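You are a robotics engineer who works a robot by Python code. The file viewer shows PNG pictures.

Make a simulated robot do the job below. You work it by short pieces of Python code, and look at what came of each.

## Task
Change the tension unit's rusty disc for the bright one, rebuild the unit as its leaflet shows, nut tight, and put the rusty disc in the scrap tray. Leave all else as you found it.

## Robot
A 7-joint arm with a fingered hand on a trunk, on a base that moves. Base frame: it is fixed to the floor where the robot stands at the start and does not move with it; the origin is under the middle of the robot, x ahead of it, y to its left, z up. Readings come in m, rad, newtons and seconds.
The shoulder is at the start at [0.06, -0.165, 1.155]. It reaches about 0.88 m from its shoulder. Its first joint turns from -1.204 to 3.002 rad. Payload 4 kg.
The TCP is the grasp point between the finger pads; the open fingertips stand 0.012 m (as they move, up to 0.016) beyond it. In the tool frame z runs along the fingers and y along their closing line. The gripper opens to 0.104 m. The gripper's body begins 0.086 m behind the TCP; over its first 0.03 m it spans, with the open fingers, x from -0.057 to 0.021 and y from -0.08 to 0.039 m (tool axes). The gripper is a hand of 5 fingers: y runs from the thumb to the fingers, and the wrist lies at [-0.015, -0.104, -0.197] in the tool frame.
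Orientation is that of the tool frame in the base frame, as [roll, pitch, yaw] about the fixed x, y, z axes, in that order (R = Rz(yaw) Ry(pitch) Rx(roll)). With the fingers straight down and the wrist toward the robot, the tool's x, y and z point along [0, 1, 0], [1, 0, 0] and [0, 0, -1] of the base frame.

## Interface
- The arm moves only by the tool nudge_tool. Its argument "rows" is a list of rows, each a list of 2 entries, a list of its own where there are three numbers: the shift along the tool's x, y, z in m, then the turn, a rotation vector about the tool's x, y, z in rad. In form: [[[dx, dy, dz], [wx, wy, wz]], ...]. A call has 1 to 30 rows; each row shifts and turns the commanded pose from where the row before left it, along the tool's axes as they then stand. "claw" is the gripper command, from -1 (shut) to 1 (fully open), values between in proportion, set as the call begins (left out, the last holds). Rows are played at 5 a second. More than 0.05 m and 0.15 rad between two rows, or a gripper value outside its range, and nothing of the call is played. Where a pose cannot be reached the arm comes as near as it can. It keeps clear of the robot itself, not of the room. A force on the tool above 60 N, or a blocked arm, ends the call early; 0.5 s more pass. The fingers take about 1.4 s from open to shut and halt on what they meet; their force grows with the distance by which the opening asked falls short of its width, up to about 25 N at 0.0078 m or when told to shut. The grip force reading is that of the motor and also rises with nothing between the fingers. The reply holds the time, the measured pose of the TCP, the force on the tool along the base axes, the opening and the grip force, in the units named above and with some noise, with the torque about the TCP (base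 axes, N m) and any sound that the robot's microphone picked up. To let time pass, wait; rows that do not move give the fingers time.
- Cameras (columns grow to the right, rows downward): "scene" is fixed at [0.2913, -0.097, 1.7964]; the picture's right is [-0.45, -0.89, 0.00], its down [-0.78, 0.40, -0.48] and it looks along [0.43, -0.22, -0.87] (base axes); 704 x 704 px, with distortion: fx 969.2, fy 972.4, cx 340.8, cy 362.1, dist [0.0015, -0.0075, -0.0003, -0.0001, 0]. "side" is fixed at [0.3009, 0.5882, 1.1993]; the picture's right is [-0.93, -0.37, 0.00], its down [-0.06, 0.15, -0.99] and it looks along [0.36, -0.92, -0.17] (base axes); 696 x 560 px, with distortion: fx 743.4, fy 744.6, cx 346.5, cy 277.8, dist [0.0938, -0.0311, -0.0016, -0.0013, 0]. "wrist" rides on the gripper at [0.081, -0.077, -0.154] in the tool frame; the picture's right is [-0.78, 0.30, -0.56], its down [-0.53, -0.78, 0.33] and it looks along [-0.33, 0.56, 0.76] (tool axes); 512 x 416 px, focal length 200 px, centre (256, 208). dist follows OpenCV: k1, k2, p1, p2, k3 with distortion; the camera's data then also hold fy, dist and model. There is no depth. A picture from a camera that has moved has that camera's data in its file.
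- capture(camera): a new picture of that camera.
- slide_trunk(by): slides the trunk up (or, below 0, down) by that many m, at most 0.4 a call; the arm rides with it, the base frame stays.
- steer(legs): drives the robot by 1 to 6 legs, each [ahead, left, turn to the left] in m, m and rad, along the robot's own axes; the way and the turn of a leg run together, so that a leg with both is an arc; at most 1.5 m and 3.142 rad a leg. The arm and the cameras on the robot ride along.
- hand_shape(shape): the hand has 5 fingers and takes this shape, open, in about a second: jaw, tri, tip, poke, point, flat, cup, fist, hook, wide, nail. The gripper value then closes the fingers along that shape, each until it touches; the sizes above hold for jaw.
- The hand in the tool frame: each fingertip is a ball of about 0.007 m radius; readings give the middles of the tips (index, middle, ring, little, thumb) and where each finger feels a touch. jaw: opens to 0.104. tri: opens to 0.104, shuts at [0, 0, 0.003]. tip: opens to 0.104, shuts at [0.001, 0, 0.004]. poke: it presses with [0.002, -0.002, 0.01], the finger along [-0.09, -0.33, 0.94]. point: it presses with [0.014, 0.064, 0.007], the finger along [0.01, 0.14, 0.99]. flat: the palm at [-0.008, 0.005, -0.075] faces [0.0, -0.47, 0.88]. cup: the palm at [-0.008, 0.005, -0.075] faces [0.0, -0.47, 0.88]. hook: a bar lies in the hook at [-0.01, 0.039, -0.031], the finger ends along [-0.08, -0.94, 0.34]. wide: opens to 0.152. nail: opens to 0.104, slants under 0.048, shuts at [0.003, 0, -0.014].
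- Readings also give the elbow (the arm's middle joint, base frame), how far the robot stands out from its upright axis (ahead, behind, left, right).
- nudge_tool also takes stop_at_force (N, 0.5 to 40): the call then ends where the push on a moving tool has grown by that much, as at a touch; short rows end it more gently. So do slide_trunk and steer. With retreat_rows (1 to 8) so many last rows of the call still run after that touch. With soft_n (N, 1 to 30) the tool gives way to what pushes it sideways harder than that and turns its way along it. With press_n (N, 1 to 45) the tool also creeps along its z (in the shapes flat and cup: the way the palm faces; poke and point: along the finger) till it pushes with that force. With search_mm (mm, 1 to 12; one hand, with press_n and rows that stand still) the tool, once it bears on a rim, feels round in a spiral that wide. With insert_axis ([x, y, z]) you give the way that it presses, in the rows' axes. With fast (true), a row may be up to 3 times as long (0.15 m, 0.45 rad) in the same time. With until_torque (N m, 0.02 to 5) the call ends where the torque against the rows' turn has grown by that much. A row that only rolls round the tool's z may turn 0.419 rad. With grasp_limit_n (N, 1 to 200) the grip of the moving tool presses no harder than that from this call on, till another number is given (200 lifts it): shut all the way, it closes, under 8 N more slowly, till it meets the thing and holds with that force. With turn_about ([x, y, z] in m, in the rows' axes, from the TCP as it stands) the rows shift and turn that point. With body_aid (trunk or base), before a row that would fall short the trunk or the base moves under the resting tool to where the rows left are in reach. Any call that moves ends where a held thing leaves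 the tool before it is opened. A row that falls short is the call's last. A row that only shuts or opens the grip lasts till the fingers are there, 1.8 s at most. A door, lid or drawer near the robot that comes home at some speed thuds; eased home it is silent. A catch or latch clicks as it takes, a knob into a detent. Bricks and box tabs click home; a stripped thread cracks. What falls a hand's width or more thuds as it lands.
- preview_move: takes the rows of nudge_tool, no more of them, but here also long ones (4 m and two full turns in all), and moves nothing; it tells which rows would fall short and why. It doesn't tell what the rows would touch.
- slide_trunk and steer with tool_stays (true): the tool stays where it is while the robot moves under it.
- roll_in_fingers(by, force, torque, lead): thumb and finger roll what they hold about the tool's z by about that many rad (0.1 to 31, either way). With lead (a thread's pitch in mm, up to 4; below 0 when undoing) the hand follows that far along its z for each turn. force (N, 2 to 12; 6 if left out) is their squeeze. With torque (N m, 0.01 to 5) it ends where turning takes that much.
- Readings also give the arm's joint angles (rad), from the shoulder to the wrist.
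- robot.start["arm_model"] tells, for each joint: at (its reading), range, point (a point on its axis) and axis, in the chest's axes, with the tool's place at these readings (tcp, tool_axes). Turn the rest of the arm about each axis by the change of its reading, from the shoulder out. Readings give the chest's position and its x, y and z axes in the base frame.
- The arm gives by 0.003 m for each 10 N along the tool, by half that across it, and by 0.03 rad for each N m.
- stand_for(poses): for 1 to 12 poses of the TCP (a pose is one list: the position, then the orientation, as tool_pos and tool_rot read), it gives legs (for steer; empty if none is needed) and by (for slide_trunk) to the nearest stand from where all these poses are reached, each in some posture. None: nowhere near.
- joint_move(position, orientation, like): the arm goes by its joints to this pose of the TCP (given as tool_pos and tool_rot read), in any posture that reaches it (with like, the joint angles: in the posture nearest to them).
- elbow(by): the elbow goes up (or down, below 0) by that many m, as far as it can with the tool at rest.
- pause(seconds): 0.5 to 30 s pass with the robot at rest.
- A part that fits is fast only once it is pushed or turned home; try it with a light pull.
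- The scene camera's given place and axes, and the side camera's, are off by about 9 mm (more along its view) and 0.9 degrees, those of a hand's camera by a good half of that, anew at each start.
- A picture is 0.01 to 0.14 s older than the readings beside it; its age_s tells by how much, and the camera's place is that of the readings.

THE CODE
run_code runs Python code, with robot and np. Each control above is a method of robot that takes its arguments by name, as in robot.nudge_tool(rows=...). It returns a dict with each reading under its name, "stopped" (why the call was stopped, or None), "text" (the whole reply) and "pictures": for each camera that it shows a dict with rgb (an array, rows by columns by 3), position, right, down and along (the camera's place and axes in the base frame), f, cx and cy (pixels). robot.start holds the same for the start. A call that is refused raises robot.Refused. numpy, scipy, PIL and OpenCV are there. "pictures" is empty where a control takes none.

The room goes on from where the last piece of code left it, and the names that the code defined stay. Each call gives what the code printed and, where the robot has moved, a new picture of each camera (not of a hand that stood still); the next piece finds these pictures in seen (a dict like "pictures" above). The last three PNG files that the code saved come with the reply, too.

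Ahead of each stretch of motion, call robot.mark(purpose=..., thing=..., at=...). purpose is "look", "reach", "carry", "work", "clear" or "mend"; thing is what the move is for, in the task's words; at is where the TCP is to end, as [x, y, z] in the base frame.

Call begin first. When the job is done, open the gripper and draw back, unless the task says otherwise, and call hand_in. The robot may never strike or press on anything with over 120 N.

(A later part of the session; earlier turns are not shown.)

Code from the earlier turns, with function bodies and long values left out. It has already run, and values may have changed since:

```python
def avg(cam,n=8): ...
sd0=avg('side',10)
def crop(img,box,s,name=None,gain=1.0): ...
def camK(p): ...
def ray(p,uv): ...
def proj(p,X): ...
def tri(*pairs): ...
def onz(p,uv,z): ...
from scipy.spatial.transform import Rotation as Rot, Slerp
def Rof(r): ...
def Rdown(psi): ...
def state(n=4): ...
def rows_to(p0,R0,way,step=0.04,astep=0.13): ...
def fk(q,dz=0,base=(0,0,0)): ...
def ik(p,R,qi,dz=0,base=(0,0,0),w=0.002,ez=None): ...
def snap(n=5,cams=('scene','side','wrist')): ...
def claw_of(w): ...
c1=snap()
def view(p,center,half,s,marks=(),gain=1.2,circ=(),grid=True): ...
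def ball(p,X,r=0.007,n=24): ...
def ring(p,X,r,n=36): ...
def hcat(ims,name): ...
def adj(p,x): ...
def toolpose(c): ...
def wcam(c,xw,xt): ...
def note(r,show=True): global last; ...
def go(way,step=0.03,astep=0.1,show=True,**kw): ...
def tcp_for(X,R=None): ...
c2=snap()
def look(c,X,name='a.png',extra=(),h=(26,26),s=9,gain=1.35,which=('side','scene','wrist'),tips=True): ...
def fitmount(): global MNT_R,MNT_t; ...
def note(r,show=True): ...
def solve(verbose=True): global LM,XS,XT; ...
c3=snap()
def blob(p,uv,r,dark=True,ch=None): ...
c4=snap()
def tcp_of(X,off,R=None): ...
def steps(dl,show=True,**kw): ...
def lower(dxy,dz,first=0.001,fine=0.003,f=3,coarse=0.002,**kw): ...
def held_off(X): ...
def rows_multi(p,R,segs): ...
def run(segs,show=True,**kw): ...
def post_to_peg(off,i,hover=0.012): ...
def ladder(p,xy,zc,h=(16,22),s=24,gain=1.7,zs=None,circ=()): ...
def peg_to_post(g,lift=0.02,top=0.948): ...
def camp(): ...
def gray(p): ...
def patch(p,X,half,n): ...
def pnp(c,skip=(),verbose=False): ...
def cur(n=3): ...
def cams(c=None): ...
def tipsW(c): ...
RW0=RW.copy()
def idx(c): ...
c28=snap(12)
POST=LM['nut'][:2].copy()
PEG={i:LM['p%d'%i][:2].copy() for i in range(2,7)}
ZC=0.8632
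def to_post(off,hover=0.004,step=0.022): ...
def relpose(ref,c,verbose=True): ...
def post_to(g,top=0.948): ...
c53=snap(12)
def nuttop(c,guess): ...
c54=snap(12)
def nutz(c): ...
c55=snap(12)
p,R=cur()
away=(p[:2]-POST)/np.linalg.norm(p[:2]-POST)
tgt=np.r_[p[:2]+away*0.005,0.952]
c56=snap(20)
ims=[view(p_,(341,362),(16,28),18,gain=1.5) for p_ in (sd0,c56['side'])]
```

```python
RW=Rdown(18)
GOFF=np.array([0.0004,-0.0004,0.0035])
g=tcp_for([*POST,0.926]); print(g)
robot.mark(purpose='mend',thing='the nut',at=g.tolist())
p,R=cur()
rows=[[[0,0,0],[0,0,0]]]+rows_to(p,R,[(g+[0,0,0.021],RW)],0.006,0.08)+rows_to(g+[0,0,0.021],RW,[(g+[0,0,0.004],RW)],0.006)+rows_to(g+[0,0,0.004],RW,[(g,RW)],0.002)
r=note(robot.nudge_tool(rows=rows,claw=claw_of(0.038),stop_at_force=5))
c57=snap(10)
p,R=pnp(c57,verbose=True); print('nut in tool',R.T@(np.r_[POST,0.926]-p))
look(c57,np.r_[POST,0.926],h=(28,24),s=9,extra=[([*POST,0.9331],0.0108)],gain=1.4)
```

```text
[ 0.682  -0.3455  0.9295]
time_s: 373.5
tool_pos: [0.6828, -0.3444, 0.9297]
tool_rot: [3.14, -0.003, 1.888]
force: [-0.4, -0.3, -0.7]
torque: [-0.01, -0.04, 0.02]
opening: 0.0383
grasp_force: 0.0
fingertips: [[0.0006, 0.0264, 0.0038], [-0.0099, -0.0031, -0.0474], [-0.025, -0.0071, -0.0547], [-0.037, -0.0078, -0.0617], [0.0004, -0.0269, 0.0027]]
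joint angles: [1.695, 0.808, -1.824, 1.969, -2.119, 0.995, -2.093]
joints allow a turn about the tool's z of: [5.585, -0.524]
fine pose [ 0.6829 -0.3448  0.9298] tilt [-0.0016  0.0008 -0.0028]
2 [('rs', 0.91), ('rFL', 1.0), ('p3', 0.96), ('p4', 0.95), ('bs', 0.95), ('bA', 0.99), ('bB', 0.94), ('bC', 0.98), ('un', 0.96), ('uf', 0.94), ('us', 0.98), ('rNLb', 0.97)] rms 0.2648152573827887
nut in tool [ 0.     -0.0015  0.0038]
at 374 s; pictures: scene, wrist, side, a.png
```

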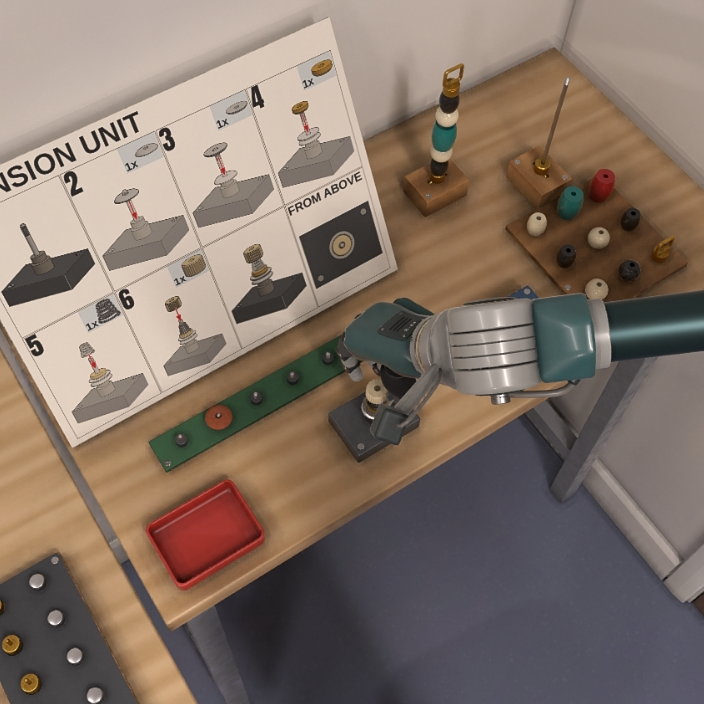

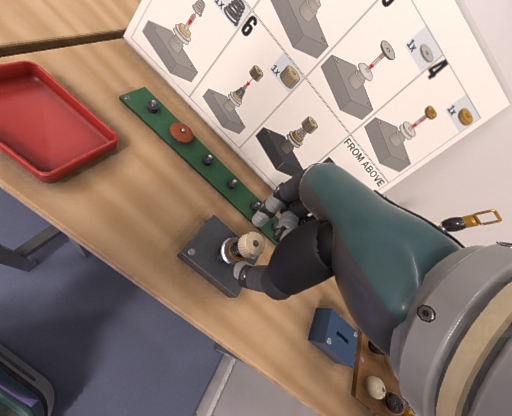

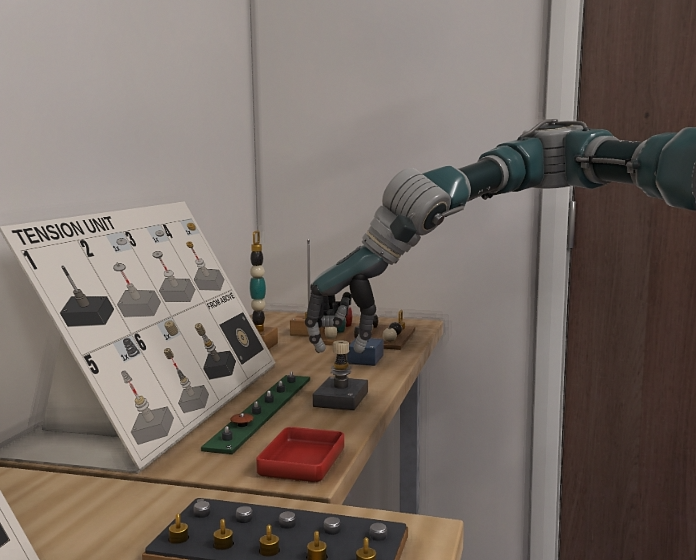

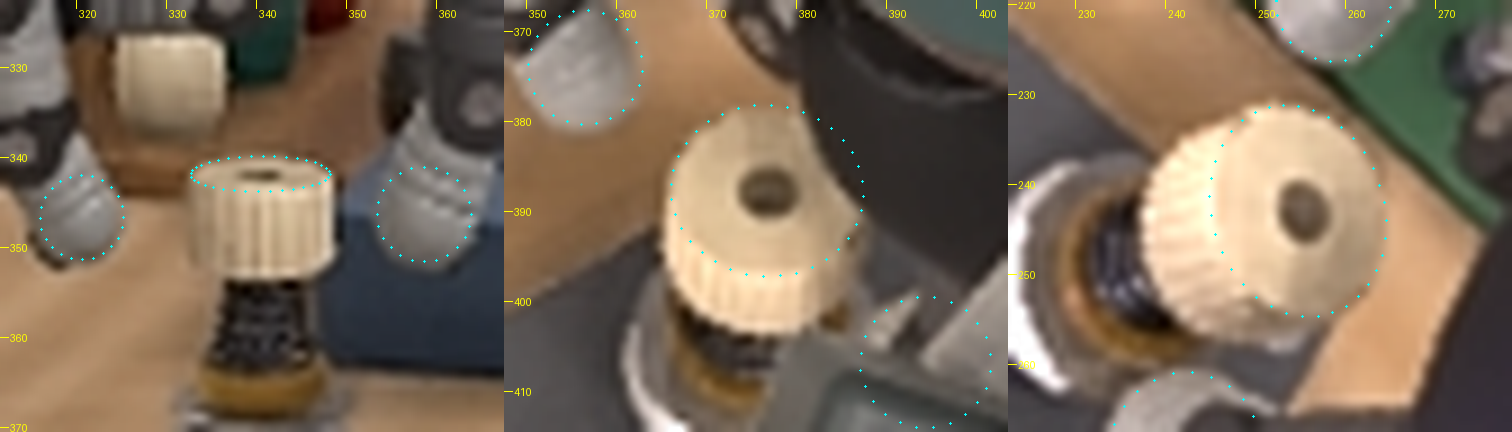

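```python
c58=snap(6)
print(pnp(c58,verbose=True), nutz(c58))
print(last['text'])
print(robot.start.keys())
look(c58,np.r_[POST,0.925],'a.png',h=(40,40),s=6)
from PIL import Image
Image.fromarray(c58['scene']['rgb']).save('b.png')
Image.fromarray(c58['side']['rgb']).save('c.png')
```

```text
2 [('rs', 0.91), ('rFL', 1.0), ('p3', 0.96), ('p4', 0.95), ('bs', 0.95), ('bA', 0.99), ('bB', 0.94), ('bC', 0.98), ('un', 0.96), ('uf', 0.94), ('us', 0.98), ('rNLb', 0.97)] rms 0.2648613204515231
(array([ 0.6829, -0.3448,  0.9298]), array([[-0.3117,  0.9502,  0.0013],
       [ 0.9502,  0.3117,  0.0012],
       [ 0.0008,  0.0016, -1.    ]])) (array([377.2624, 387.7373]), array([ 0.6812, -0.3456,  0.9331]), np.float64(353.443186037876))
time_s: 373.5
tool_pos: [0.6828, -0.3444, 0.9297]
tool_rot: [3.14, -0.003, 1.888]
force: [-0.4, -0.3, -0.7]
torque: [-0.01, -0.04, 0.02]
opening: 0.0383
grasp_force: 0.0
shape: tip
fingertips: [[0.0006, 0.0264, 0.0038], [-0.0099, -0.0031, -0.0474], [-0.025, -0.0071, -0.0547], [-0.037, -0.0078, -0.0617], [0.0004, -0.0269, 0.0027]]
joint angles: [1.695, 0.808, -1.824, 1.969, -2.119, 0.995, -2.093]
elbow: [0.4347, -0.6705, 1.1883]
joints allow a turn about the tool's z of: [5.585, -0.524]
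trunk travel left (down, up): [-0.656, 0.254]
robot x, y, heading: [0.1268, -0.2719, 0.0]
stands out: [0.601, 0.24, 0.24, 0.471]
chest position: [0.1333, -0.2732, 1.1609]
chest axes: [[1.0, 0.0019, -0.0027], [-0.0019, 1.0, 0.0025], [0.0027, -0.0025, 1.0]]
dict_keys(['stopped', 'text', 'time_s', 'tool_pos', 'tool_rot', 'force', 'torque', 'opening', 'grasp_force', 'shape', 'fingertips', 'joint angles', 'elbow', 'trunk travel left (down, up)', 'robot x, y, heading', 'stands out', 'chest position', 'chest axes', 'pictures', 'arm_model'])
at 374 s; pictures: a.png, b.png, c.png
```

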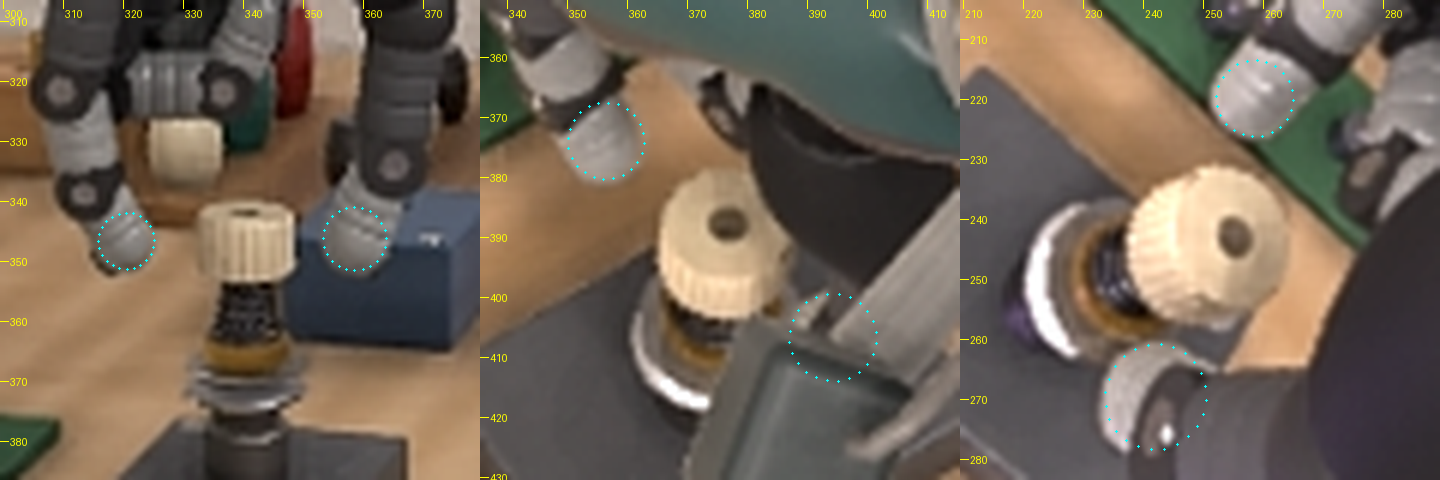

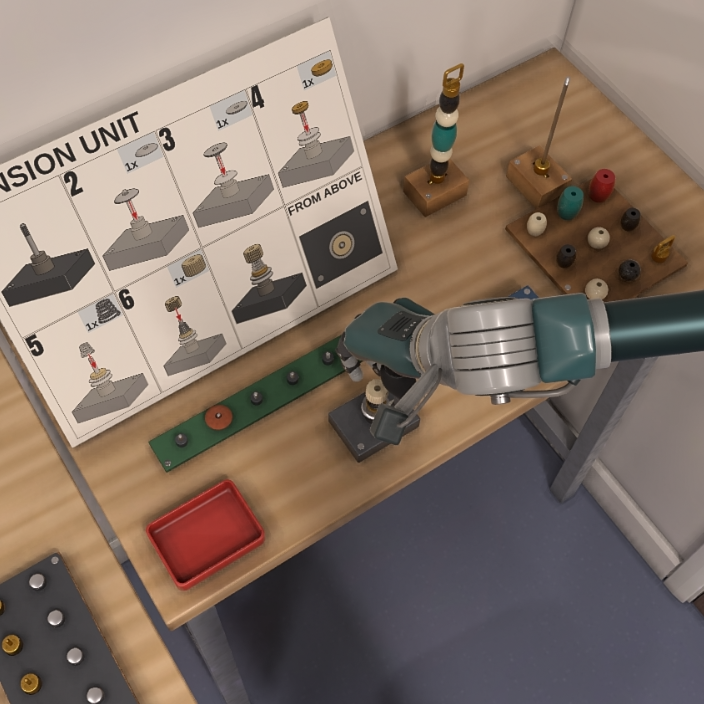

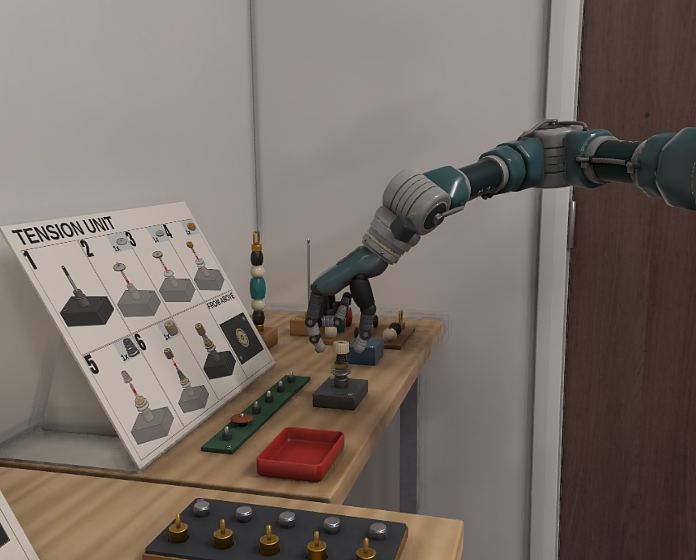

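```python
robot.mark(purpose='reach',thing='the nut',at=[0.6819,-0.3451,0.9296])
r=note(robot.nudge_tool(rows=[[[-0.0003,-0.001,0.0002],[0,0,0]],[[0,0,0],[0,0,0]],[[0,0,0],[0,0,0]],[[0,0,0],[0,0,0]]],claw=-1,grasp_limit_n=15))
c59=snap(4)
print(nutz(c59))
look(c59,np.r_[POST,0.925],'a.png',h=(30,30),s=8)
```

```text
time_s: 374.9
tool_pos: [0.6819, -0.3457, 0.9306]
tool_rot: [3.14, -0.001, 1.888]
force: [-0.3, 0.0, -0.1]
mean force: [0.07, 0.29, -0.02]
torque: [0.02, -0.04, 0.03]
opening: 0.0182
grasp_force: 13.2
fingertips: [[0.0013, 0.0156, 0.0036], [-0.0086, -0.0043, -0.0503], [-0.0253, -0.0072, -0.058], [-0.0365, -0.0082, -0.0642], [0.0003, -0.0171, 0.0031]]
touch: [[0.0004, 0.0112, 0.0041], -, -, -, [0.0002, -0.0121, 0.0032]]
joint angles: [1.693, 0.813, -1.826, 1.974, -2.124, 0.995, -2.091]
joints allow a turn about the tool's z of: [5.585, -0.524]
fine pose [ 0.682  -0.3454  0.9288] tilt [-0.001   0.0018 -0.0038]
(array([376.9415, 387.8767]), array([ 0.6814, -0.3454,  0.9327]), np.float64(353.6596816976127))
at 375 s; pictures: scene, wrist, side, a.png
```

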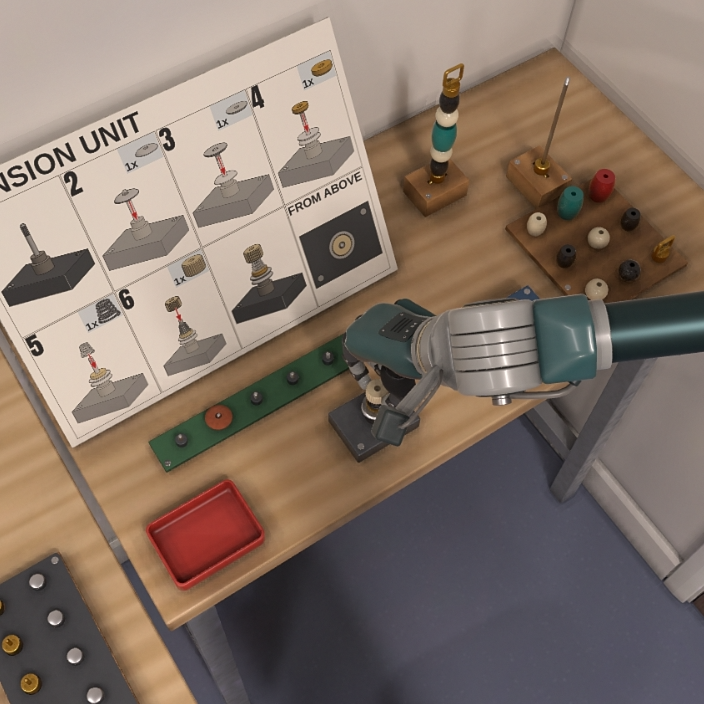

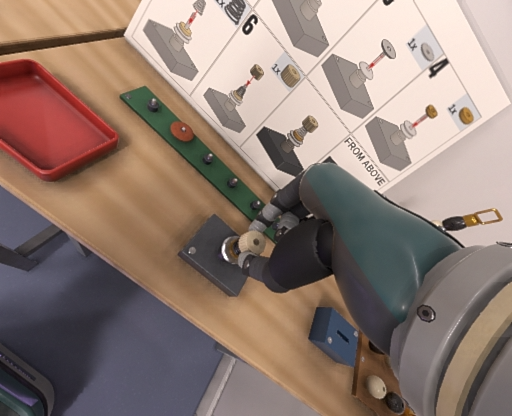

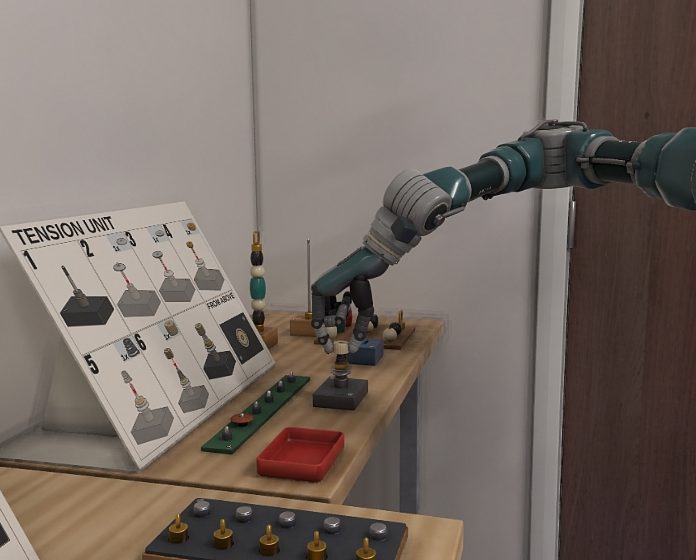

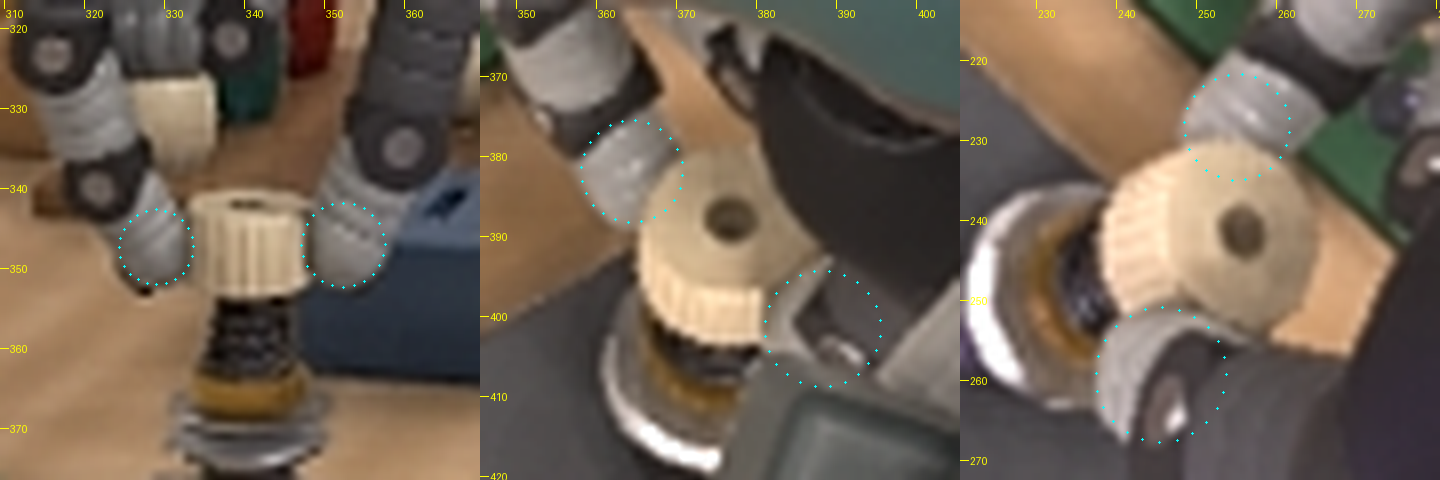

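```python
robot.mark(purpose='work',thing='the nut',at=[0.6819,-0.3457,0.9300])
r=note(robot.nudge_tool(rows=[[[0,0,0],[0,0,0.04]]]*14,until_torque=0.12,turn_about=[0.0005,-0.0006,0]))
print(r['stopped'])
c60=snap(4)
print(nutz(c60))
look(c60,np.r_[POST,0.925],'a.png',h=(30,30),s=8)
```

```text
time_s: 378.4
tool_pos: [0.6821, -0.3462, 0.929]
tool_rot: [3.138, -0.002, 1.443]
force: [0.0, -1.0, 0.3]
torque: [-0.01, -0.04, 0.12]
opening: 0.0158
grasp_force: 15.1
fingertips: [[0.0031, 0.0141, 0.0042], [-0.0094, -0.0032, -0.0597], [-0.0249, -0.0043, -0.0649], [-0.0368, -0.0061, -0.071], [-0.0007, -0.0165, 0.0021]]
touch: [[0.0018, 0.0109, 0.0042], -, -, -, [-0.0009, -0.0109, 0.0025]]
joint angles: [1.677, 0.703, -1.812, 1.986, -2.231, 1.319, -1.587]
joints allow a turn about the tool's z of: [5.061, -0.873]
stopped in row 12: the torque grew by the amount asked; the commanded pose is now the measured one
STOPPED: stopped in row 12: the torque grew by the amount asked; the commanded pose is now the measured one
fine pose [ 0.6815 -0.3462  0.9294] tilt [-0.0015  0.0008  0.4432]
stopped in row 12: the torque grew by the amount asked; the commanded pose is now the measured one
(array([376.8107, 379.8374]), array([ 0.6819, -0.3446,  0.9496]), np.float64(353.78868360277136))
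at 378 s; pictures: scene, wrist, side, a.png
```

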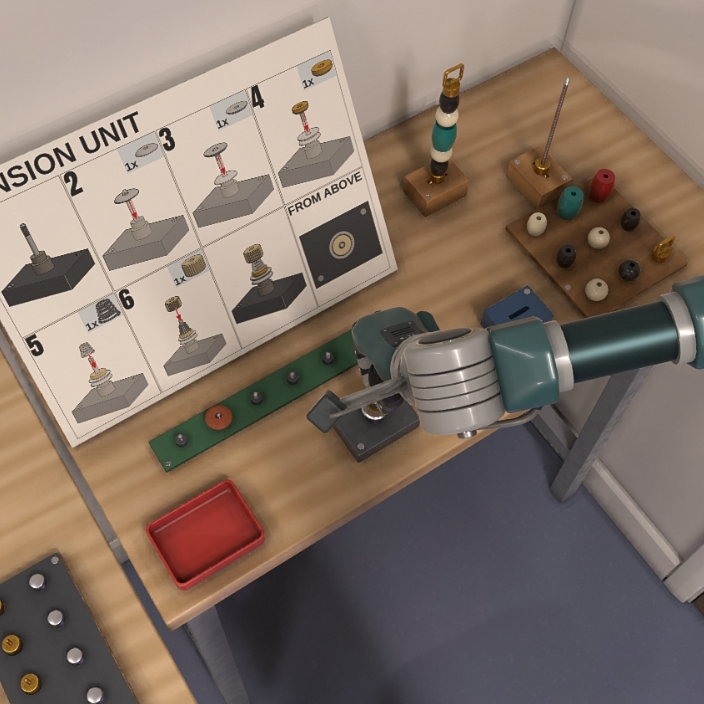

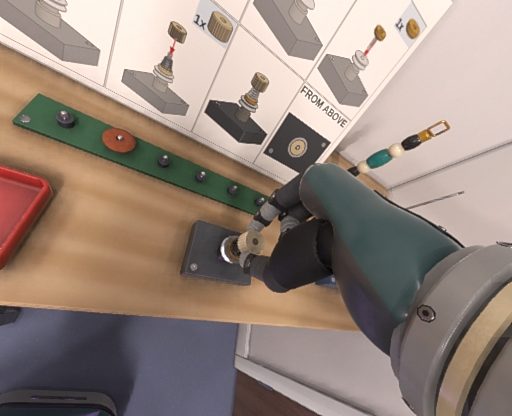

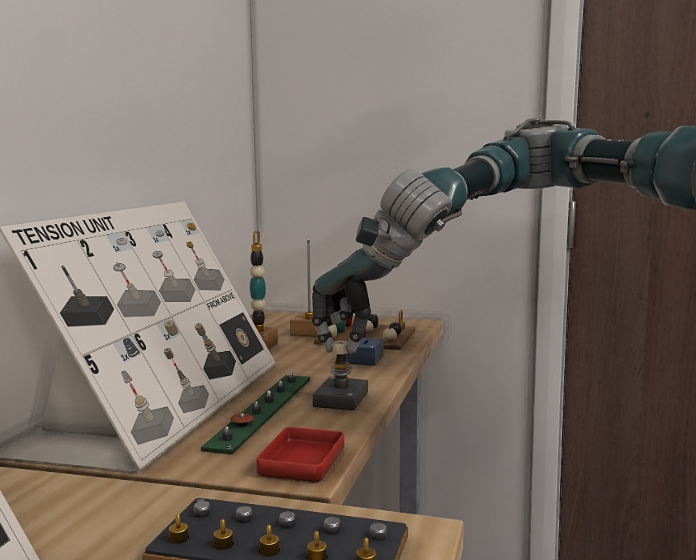

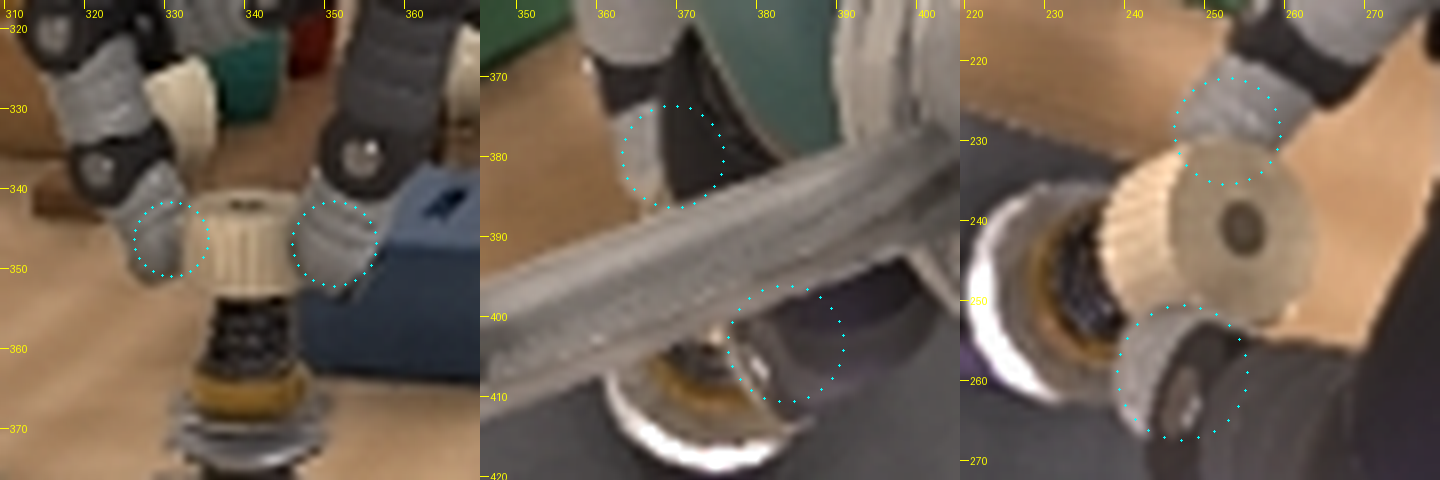

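```python
r=robot.capture(camera='side'); print(r['text'])
ims=[]
for c in (dict(side=sd0),c57,c58,c59,c60):
    p=c['side']; ims.append(view(p,(339.5,355),(14,22),12,circ=[],gain=1.3))
hcat(ims,'a.png')
for c in (dict(side=sd0),c57,c58,c59,c60):
    print(c['side']['rgb'][345:351,333:347].astype(float).mean((0,2)).round(0))
```

```text
taken
[111. 108. 128. 110. 134. 121. 123. 136. 125. 139. 136. 138. 134. 139.]
[ 83.  94.  94. 110. 103. 114. 124. 109. 134. 119. 129. 130. 122. 126.]
[ 83.  93.  94. 110. 103. 114. 124. 109. 135. 119. 129. 130. 122. 126.]
[ 60.  85.  88. 108.  98. 113. 123. 109. 136. 119. 129. 131. 123. 124.]
[ 96. 101. 105. 110. 121. 115. 119. 104. 117. 104. 101.  93.  83.  62.]
at 378 s; pictures: a.png
```

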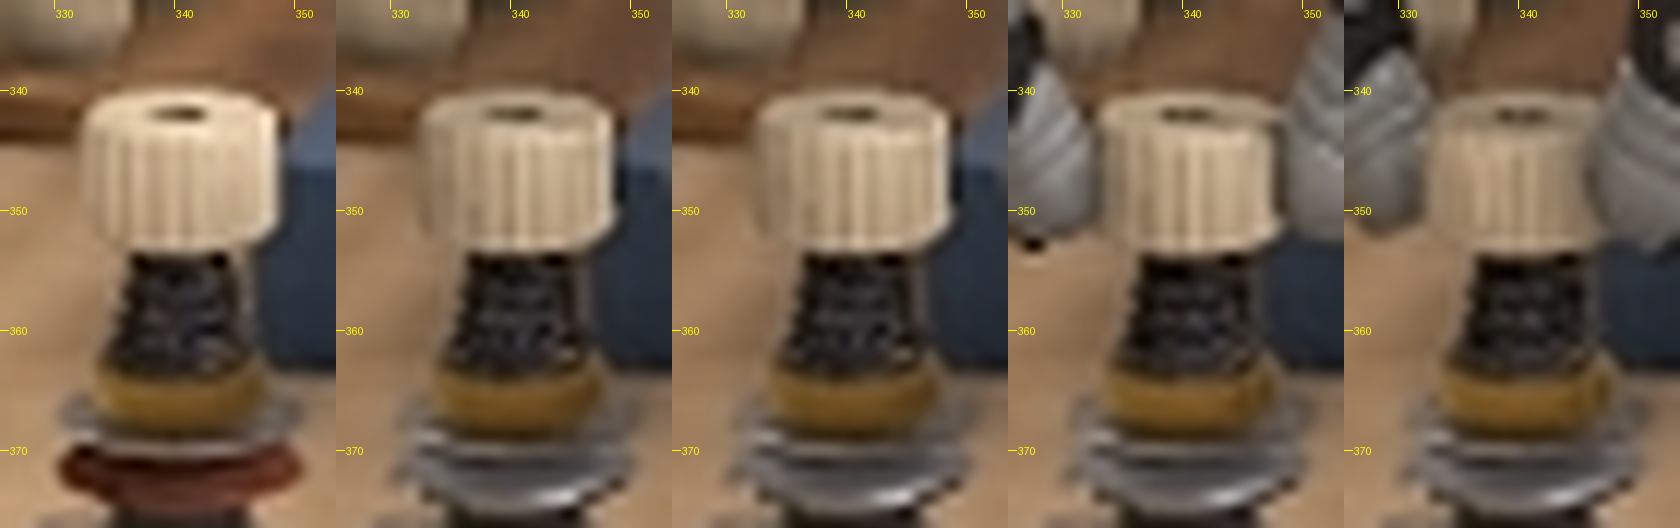

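```python
r=note(robot.pause(seconds=0.5))
c61=snap(8,cams=('side','wrist'))
# rib phase, side picture
def ribs(c):
    a=c['side']['rgb'][345:351,331:350].astype(float).mean((0,2)); 
    from scipy.ndimage import gaussian_filter1d
    h=a/gaussian_filter1d(a,1.3)-1
    return h[4:14]
for c in (dict(side=sd0),c58,c59,c60,c61): print((ribs(c)*100).round(1))
ims=[]
for c in (c58,c59,c60,c61):
    p=c['wrist']; ims.append(view(p,(248,243),(16,16),13,circ=[],gain=1.1))
hcat(ims,'a.png')
```

```text
time_s: 378.9
tool_pos: [0.6821, -0.3464, 0.9291]
tool_rot: [3.138, -0.002, 1.443]
force: [0.8, -0.6, 0.2]
mean force: [0.6, -0.47, 0.18]
torque: [-0.02, -0.02, 0.16]
opening: 0.0158
grasp_force: 14.9
fingertips: [[0.0031, 0.0141, 0.0042], [-0.0094, -0.0032, -0.0597], [-0.0249, -0.0043, -0.0649], [-0.0368, -0.0061, -0.071], [0.0, -0.0163, 0.0026]]
touch: [[0.0015, 0.0096, 0.0045], -, -, -, [-0.0001, -0.011, 0.0037]]
joint angles: [1.677, 0.703, -1.812, 1.986, -2.231, 1.319, -1.588]
fine pose [ 0.6815 -0.3465  0.9295] tilt [-0.0011  0.0004  0.4429]
[ 8.7 -8.6  8.4 -3.3 -2.7  5.  -5.1  3.4 -0.1  1.3]
[-3.5  6.6 -5.1  1.2  5.8 -9.   9.5 -4.9  1.9  3.2]
[-3.   9.6 -6.7  1.9  6.2 -9.2 10.  -4.9  1.6  3.8]
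[-0.3 -0.5  5.2 -0.2  4.5 -7.   7.2 -1.1  2.3  2.6]
[ 0.1 -1.6  5.7  0.2  5.3 -6.3  7.5 -1.9  1.2  3.8]
at 379 s; pictures: scene, wrist, side, a.png
```

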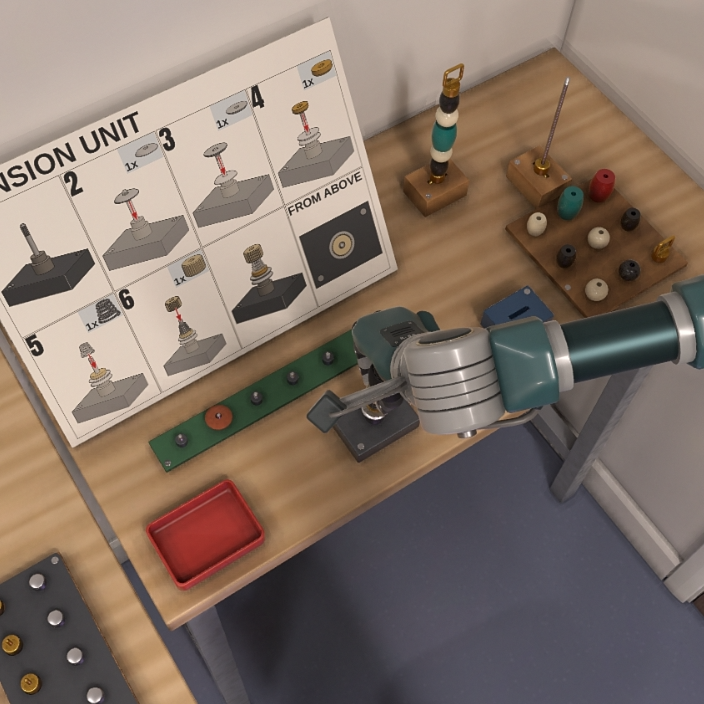

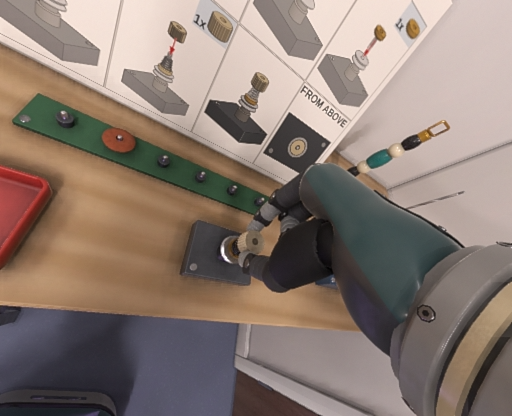

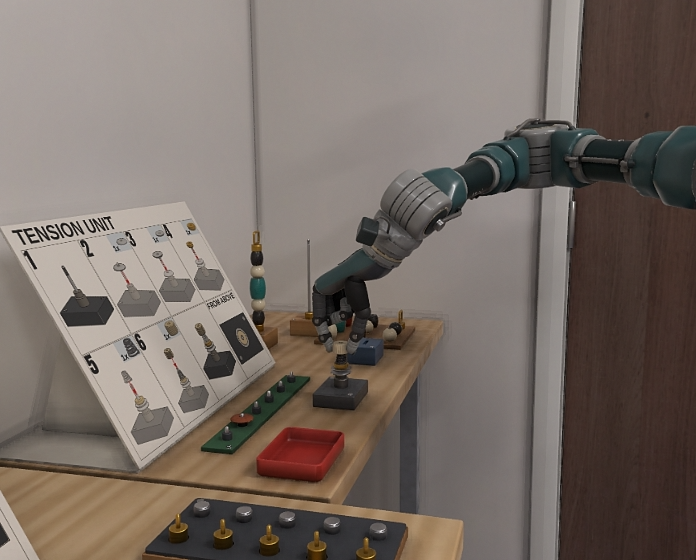

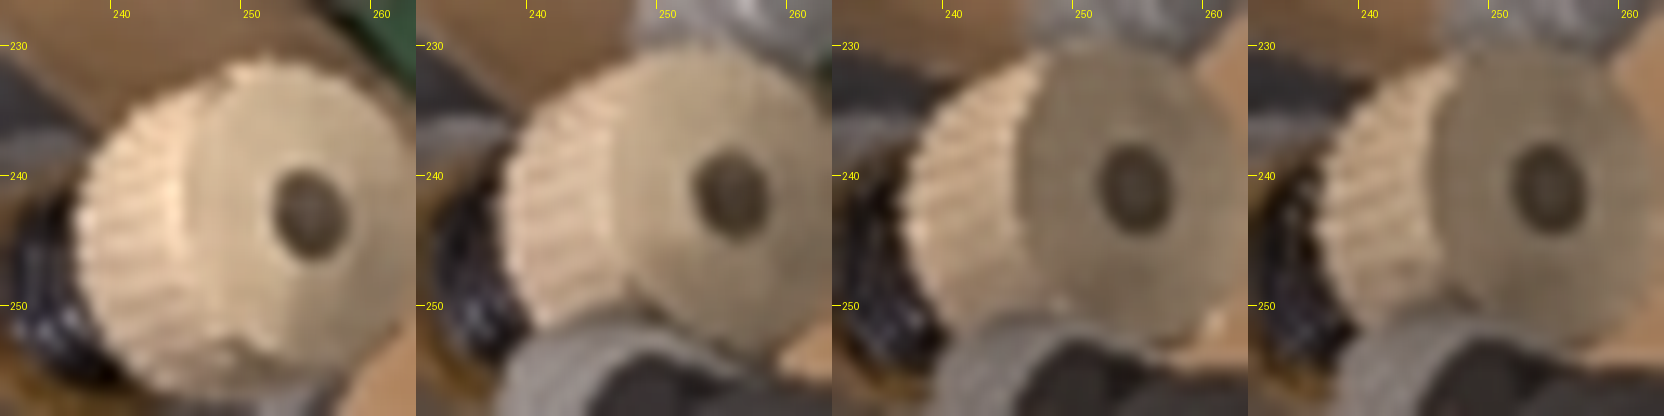

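```python
RWP=RW0@Rot.from_rotvec([-0.026,0,0]).as_matrix()
print(PEG[2],ZC,c28['pfit'],Rot.from_matrix(RWP.T@c28['Rfit']).as_rotvec(),c28['open'],c28['tips'][[0,4]])
D=np.r_[PEG[2][:2]+[0.0006,0],0.864]
Cc=cams(c60); C8=cams(c58)
ims=[view(p,proj(p,D),(22,22),10,circ=[ring(p,D,0.0142)],gain=1.3) for p in (Cc['side'],Cc['scene'],Cc['wrist'],C8['wrist'])]
hcat(ims,'a.png')
look(c28,D,'b.png',extra=[(D,0.0142)])
print('rim in tool at c28',c28['Rfit'].T@(D-c28['pfit']))
```

```text
[ 0.7559 -0.1966] 0.8632 [ 0.7551 -0.1978  0.8681] [-0.0117 -0.0054  0.0016] 0.0252 [[ 0.0013  0.0194  0.0049]
 [ 0.0004 -0.0187  0.0029]]
rim in tool at c28 [0.0005 0.0016 0.0042]
at 379 s; pictures: a.png, b.png
```

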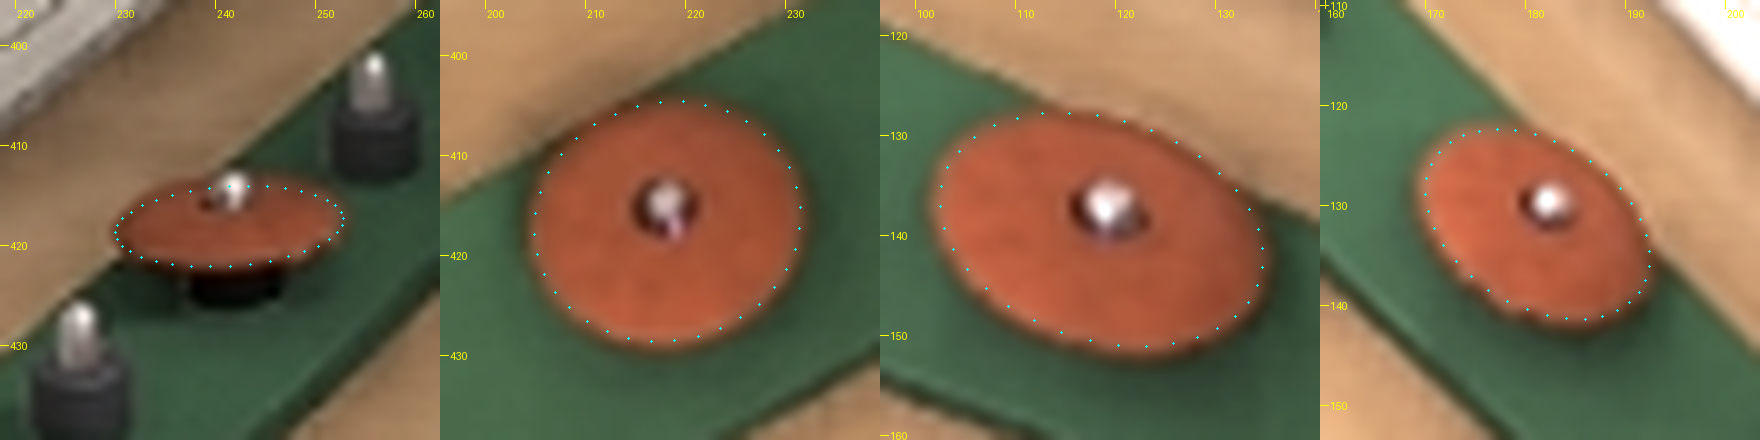

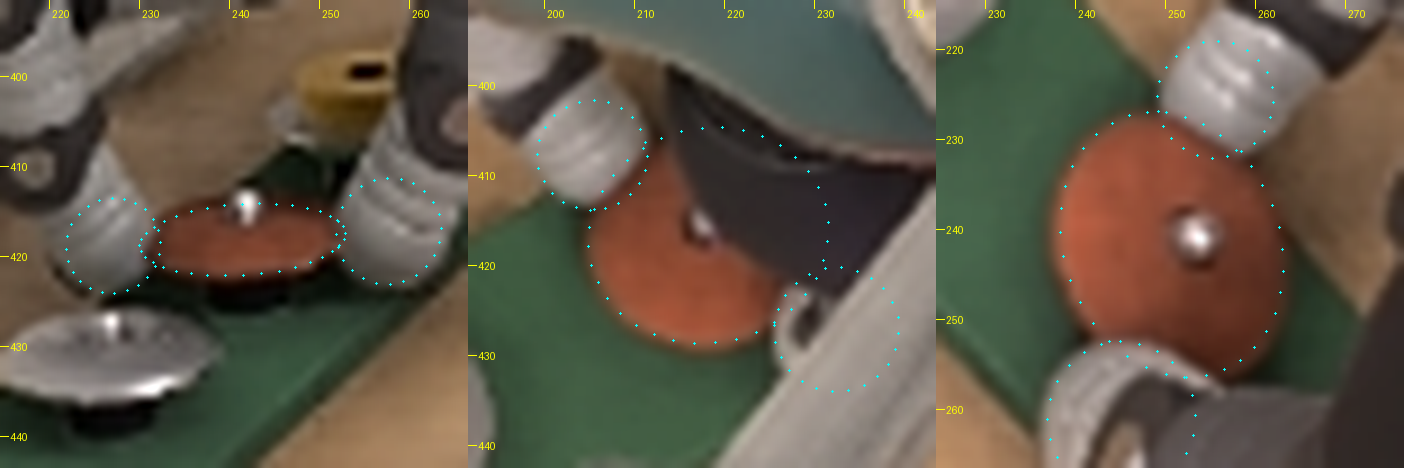

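```python
from scipy.spatial.transform import Slerp
RW=RWP
g=D-RWP@np.array([0.001,0.0005,0.0043]); print(g)
p,R=cur()
sl=Slerp([0,1],Rot.from_matrix([R,RWP])); Rs=lambda t:sl(t).as_matrix()
f=lambda t,z:np.r_[p[:2]*(1-t)+g[:2]*t,z]
up=np.r_[p[:2],0.946]
rowsA=[[[0,0,0],[0,0,0]]]+rows_to(p,R,[(up,Rs(0.1))],0.009)
way=[(f(0.25,0.951),Rs(0.45),0.022),(f(0.72,g[2]+0.048),Rs(0.9),0.027),(f(0.97,g[2]+0.018),Rs(1),0.018),(g+[0,0,0.005],Rs(1),0.007)]
rowsB=[];pp,RR=up,Rs(0.1)
for q,Rq,st in way:
    rowsB+=rows_to(pp,RR,[(q,Rq)],st); pp,RR=q,Rq
print(len(rowsA),len(rowsB))
pv=robot.preview_move(rows=rowsA+rowsB); print(pv['text'])
robot.mark(purpose='clear',thing='the nut',at=up.tolist())
r=robot.nudge_tool(rows=rowsA,claw=claw_of(0.038)); print(r['stopped'],r['tool_pos'],r['opening'],[l for l in r['text'].split('\n') if 'sound' in l])
if r['stopped'] is None and r['opening']>0.033:
    robot.mark(purpose='reach',thing='the rusty disc',at=g.tolist())
    r=note(robot.nudge_tool(rows=rowsB))
    c62=snap(5); relpose(c28,c62); pnp(c62)
    print('rim in tool',c62['Rfit'].T@(D-c62['pfit']),nutz(c62))
    look(c62,D,'a.png',extra=[(D,0.0142)])
else: note(r)
```

```text
[ 0.7563 -0.1978  0.8683]
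3 11
every row is in reach
fingertips at the last pose, as now bent (base frame): [[0.769, -0.189, 0.869], [0.756, -0.208, 0.932], [0.762, -0.223, 0.938], [0.765, -0.235, 0.944], [0.743, -0.205, 0.87]]
None [0.6818, -0.3464, 0.9473] 0.0399 []
time_s: 384.2
tool_pos: [0.7557, -0.1971, 0.8741]
tool_rot: [3.115, 0.005, 2.001]
force: [0.0, 0.7, 0.0]
torque: [-0.03, 0.02, 0.0]
opening: 0.04
grasp_force: 0.0
fingertips: [[0.0008, 0.0261, 0.0042], [-0.0091, -0.0039, -0.0468], [-0.025, -0.0071, -0.0548], [-0.0372, -0.0081, -0.0618], [-0.0005, -0.0276, 0.0026]]
joint angles: [1.552, 0.346, -1.796, 1.503, -2.145, 0.89, -2.15]
joints allow a turn about the tool's z of: [2.094, -0.349]
fine pose [ 0.7564 -0.1973  0.8731] tilt [-0.0004 -0.0053  0.004 ]
n 108 med 0.038272411954295656 offset from ref (tool mm) [-0.14  1.66 -4.92] rot [ 0.0115 -0.0011  0.0033]
rim in tool [0.0006 0.0001 0.0091] (array([388.7177, 389.7418]), array([ 0.6746, -0.3553,  0.9319]), np.float64(353.3516517764388))
at 384 s; pictures: scene, wrist, side, a.png
```

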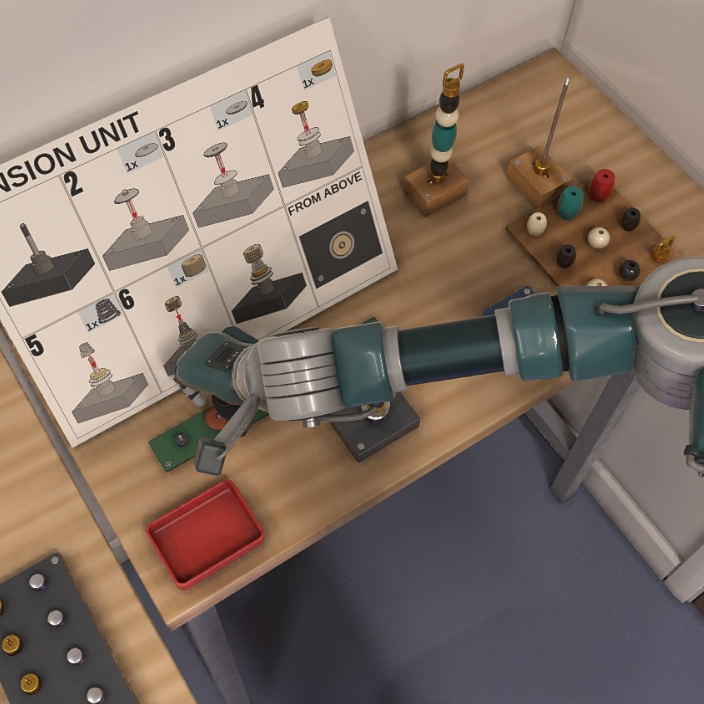

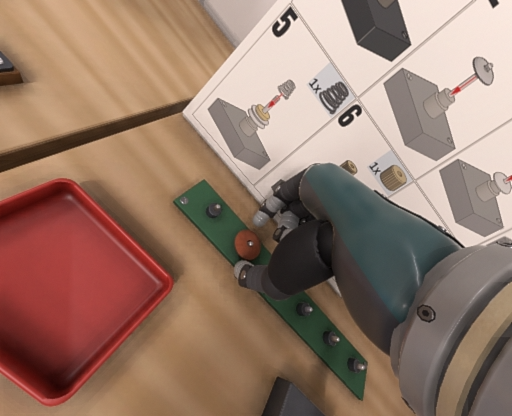

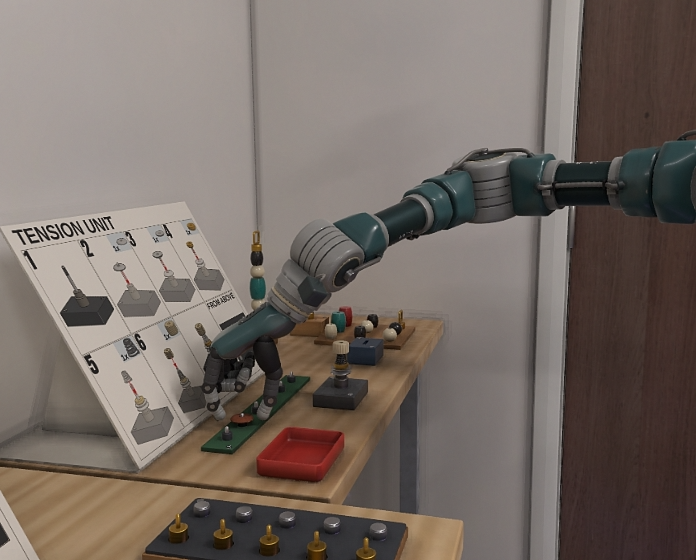

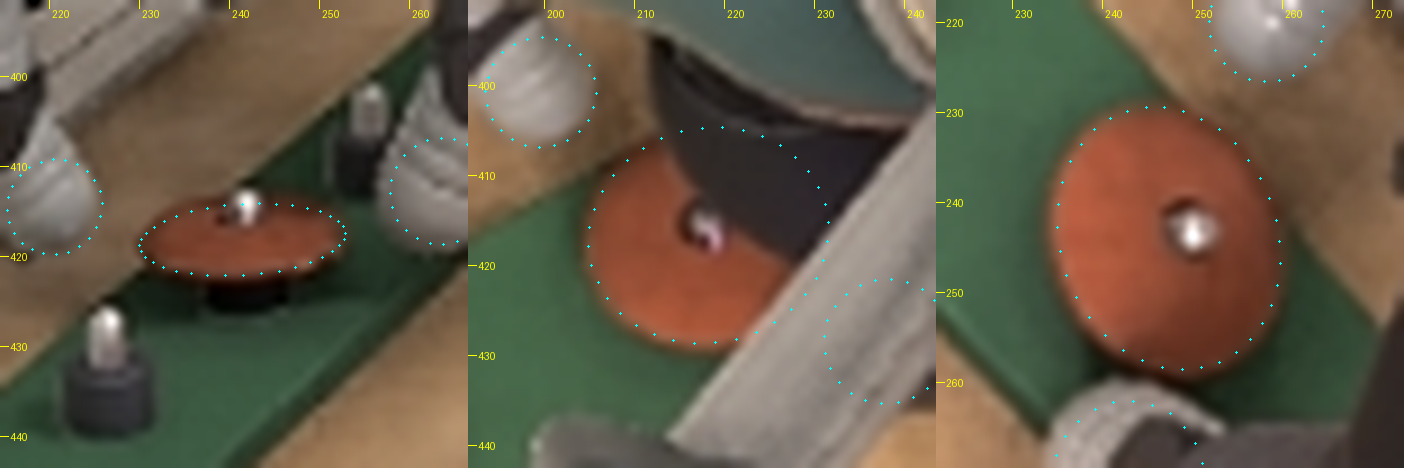

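```python
rows=[[[-0.0003,-0.0004,0.002],[0,0,0]],[[0,0,0.0018],[0,0,0]],[[0,0,0.0011],[0,0,0]],[[0,0,0],[0,0,0]],[[0,0,0],[0,0,0]]]
r=note(robot.nudge_tool(rows=rows,claw=claw_of(0.0335),grasp_limit_n=5))
c63=snap(5); relpose(c28,c63); pnp(c63)
print('rim in tool',c63['Rfit'].T@(D-c63['pfit']))
look(c63,D,'a.png',extra=[(D,0.0142)])
```

```text
time_s: 385.7
tool_pos: [0.7572, -0.199, 0.8672]
tool_rot: [3.115, 0.005, 2.001]
force: [0.2, 0.2, 0.2]
mean force: [-0.5, 0.1, 0.27]
torque: [0.02, -0.01, -0.07]
opening: 0.0334
grasp_force: 0.1
fingertips: [[-0.0008, 0.0235, 0.0046], [-0.0093, -0.0044, -0.0485], [-0.025, -0.0071, -0.0548], [-0.0358, -0.0078, -0.0611], [-0.0002, -0.0246, 0.0037]]
joint angles: [1.543, 0.347, -1.799, 1.497, -2.154, 0.883, -2.15]
joints allow a turn about the tool's z of: [2.094, -0.349]
fine pose [ 0.7572 -0.1987  0.8676] tilt [-0.0007 -0.0068  0.0061]
n 104 med 0.052344635154298665 offset from ref (tool mm) [-1.76  1.46  0.5 ] rot [ 0.011  -0.0013  0.0033]
rim in tool [0.0022 0.0001 0.0036]
at 386 s; pictures: scene, wrist, side, a.png
```

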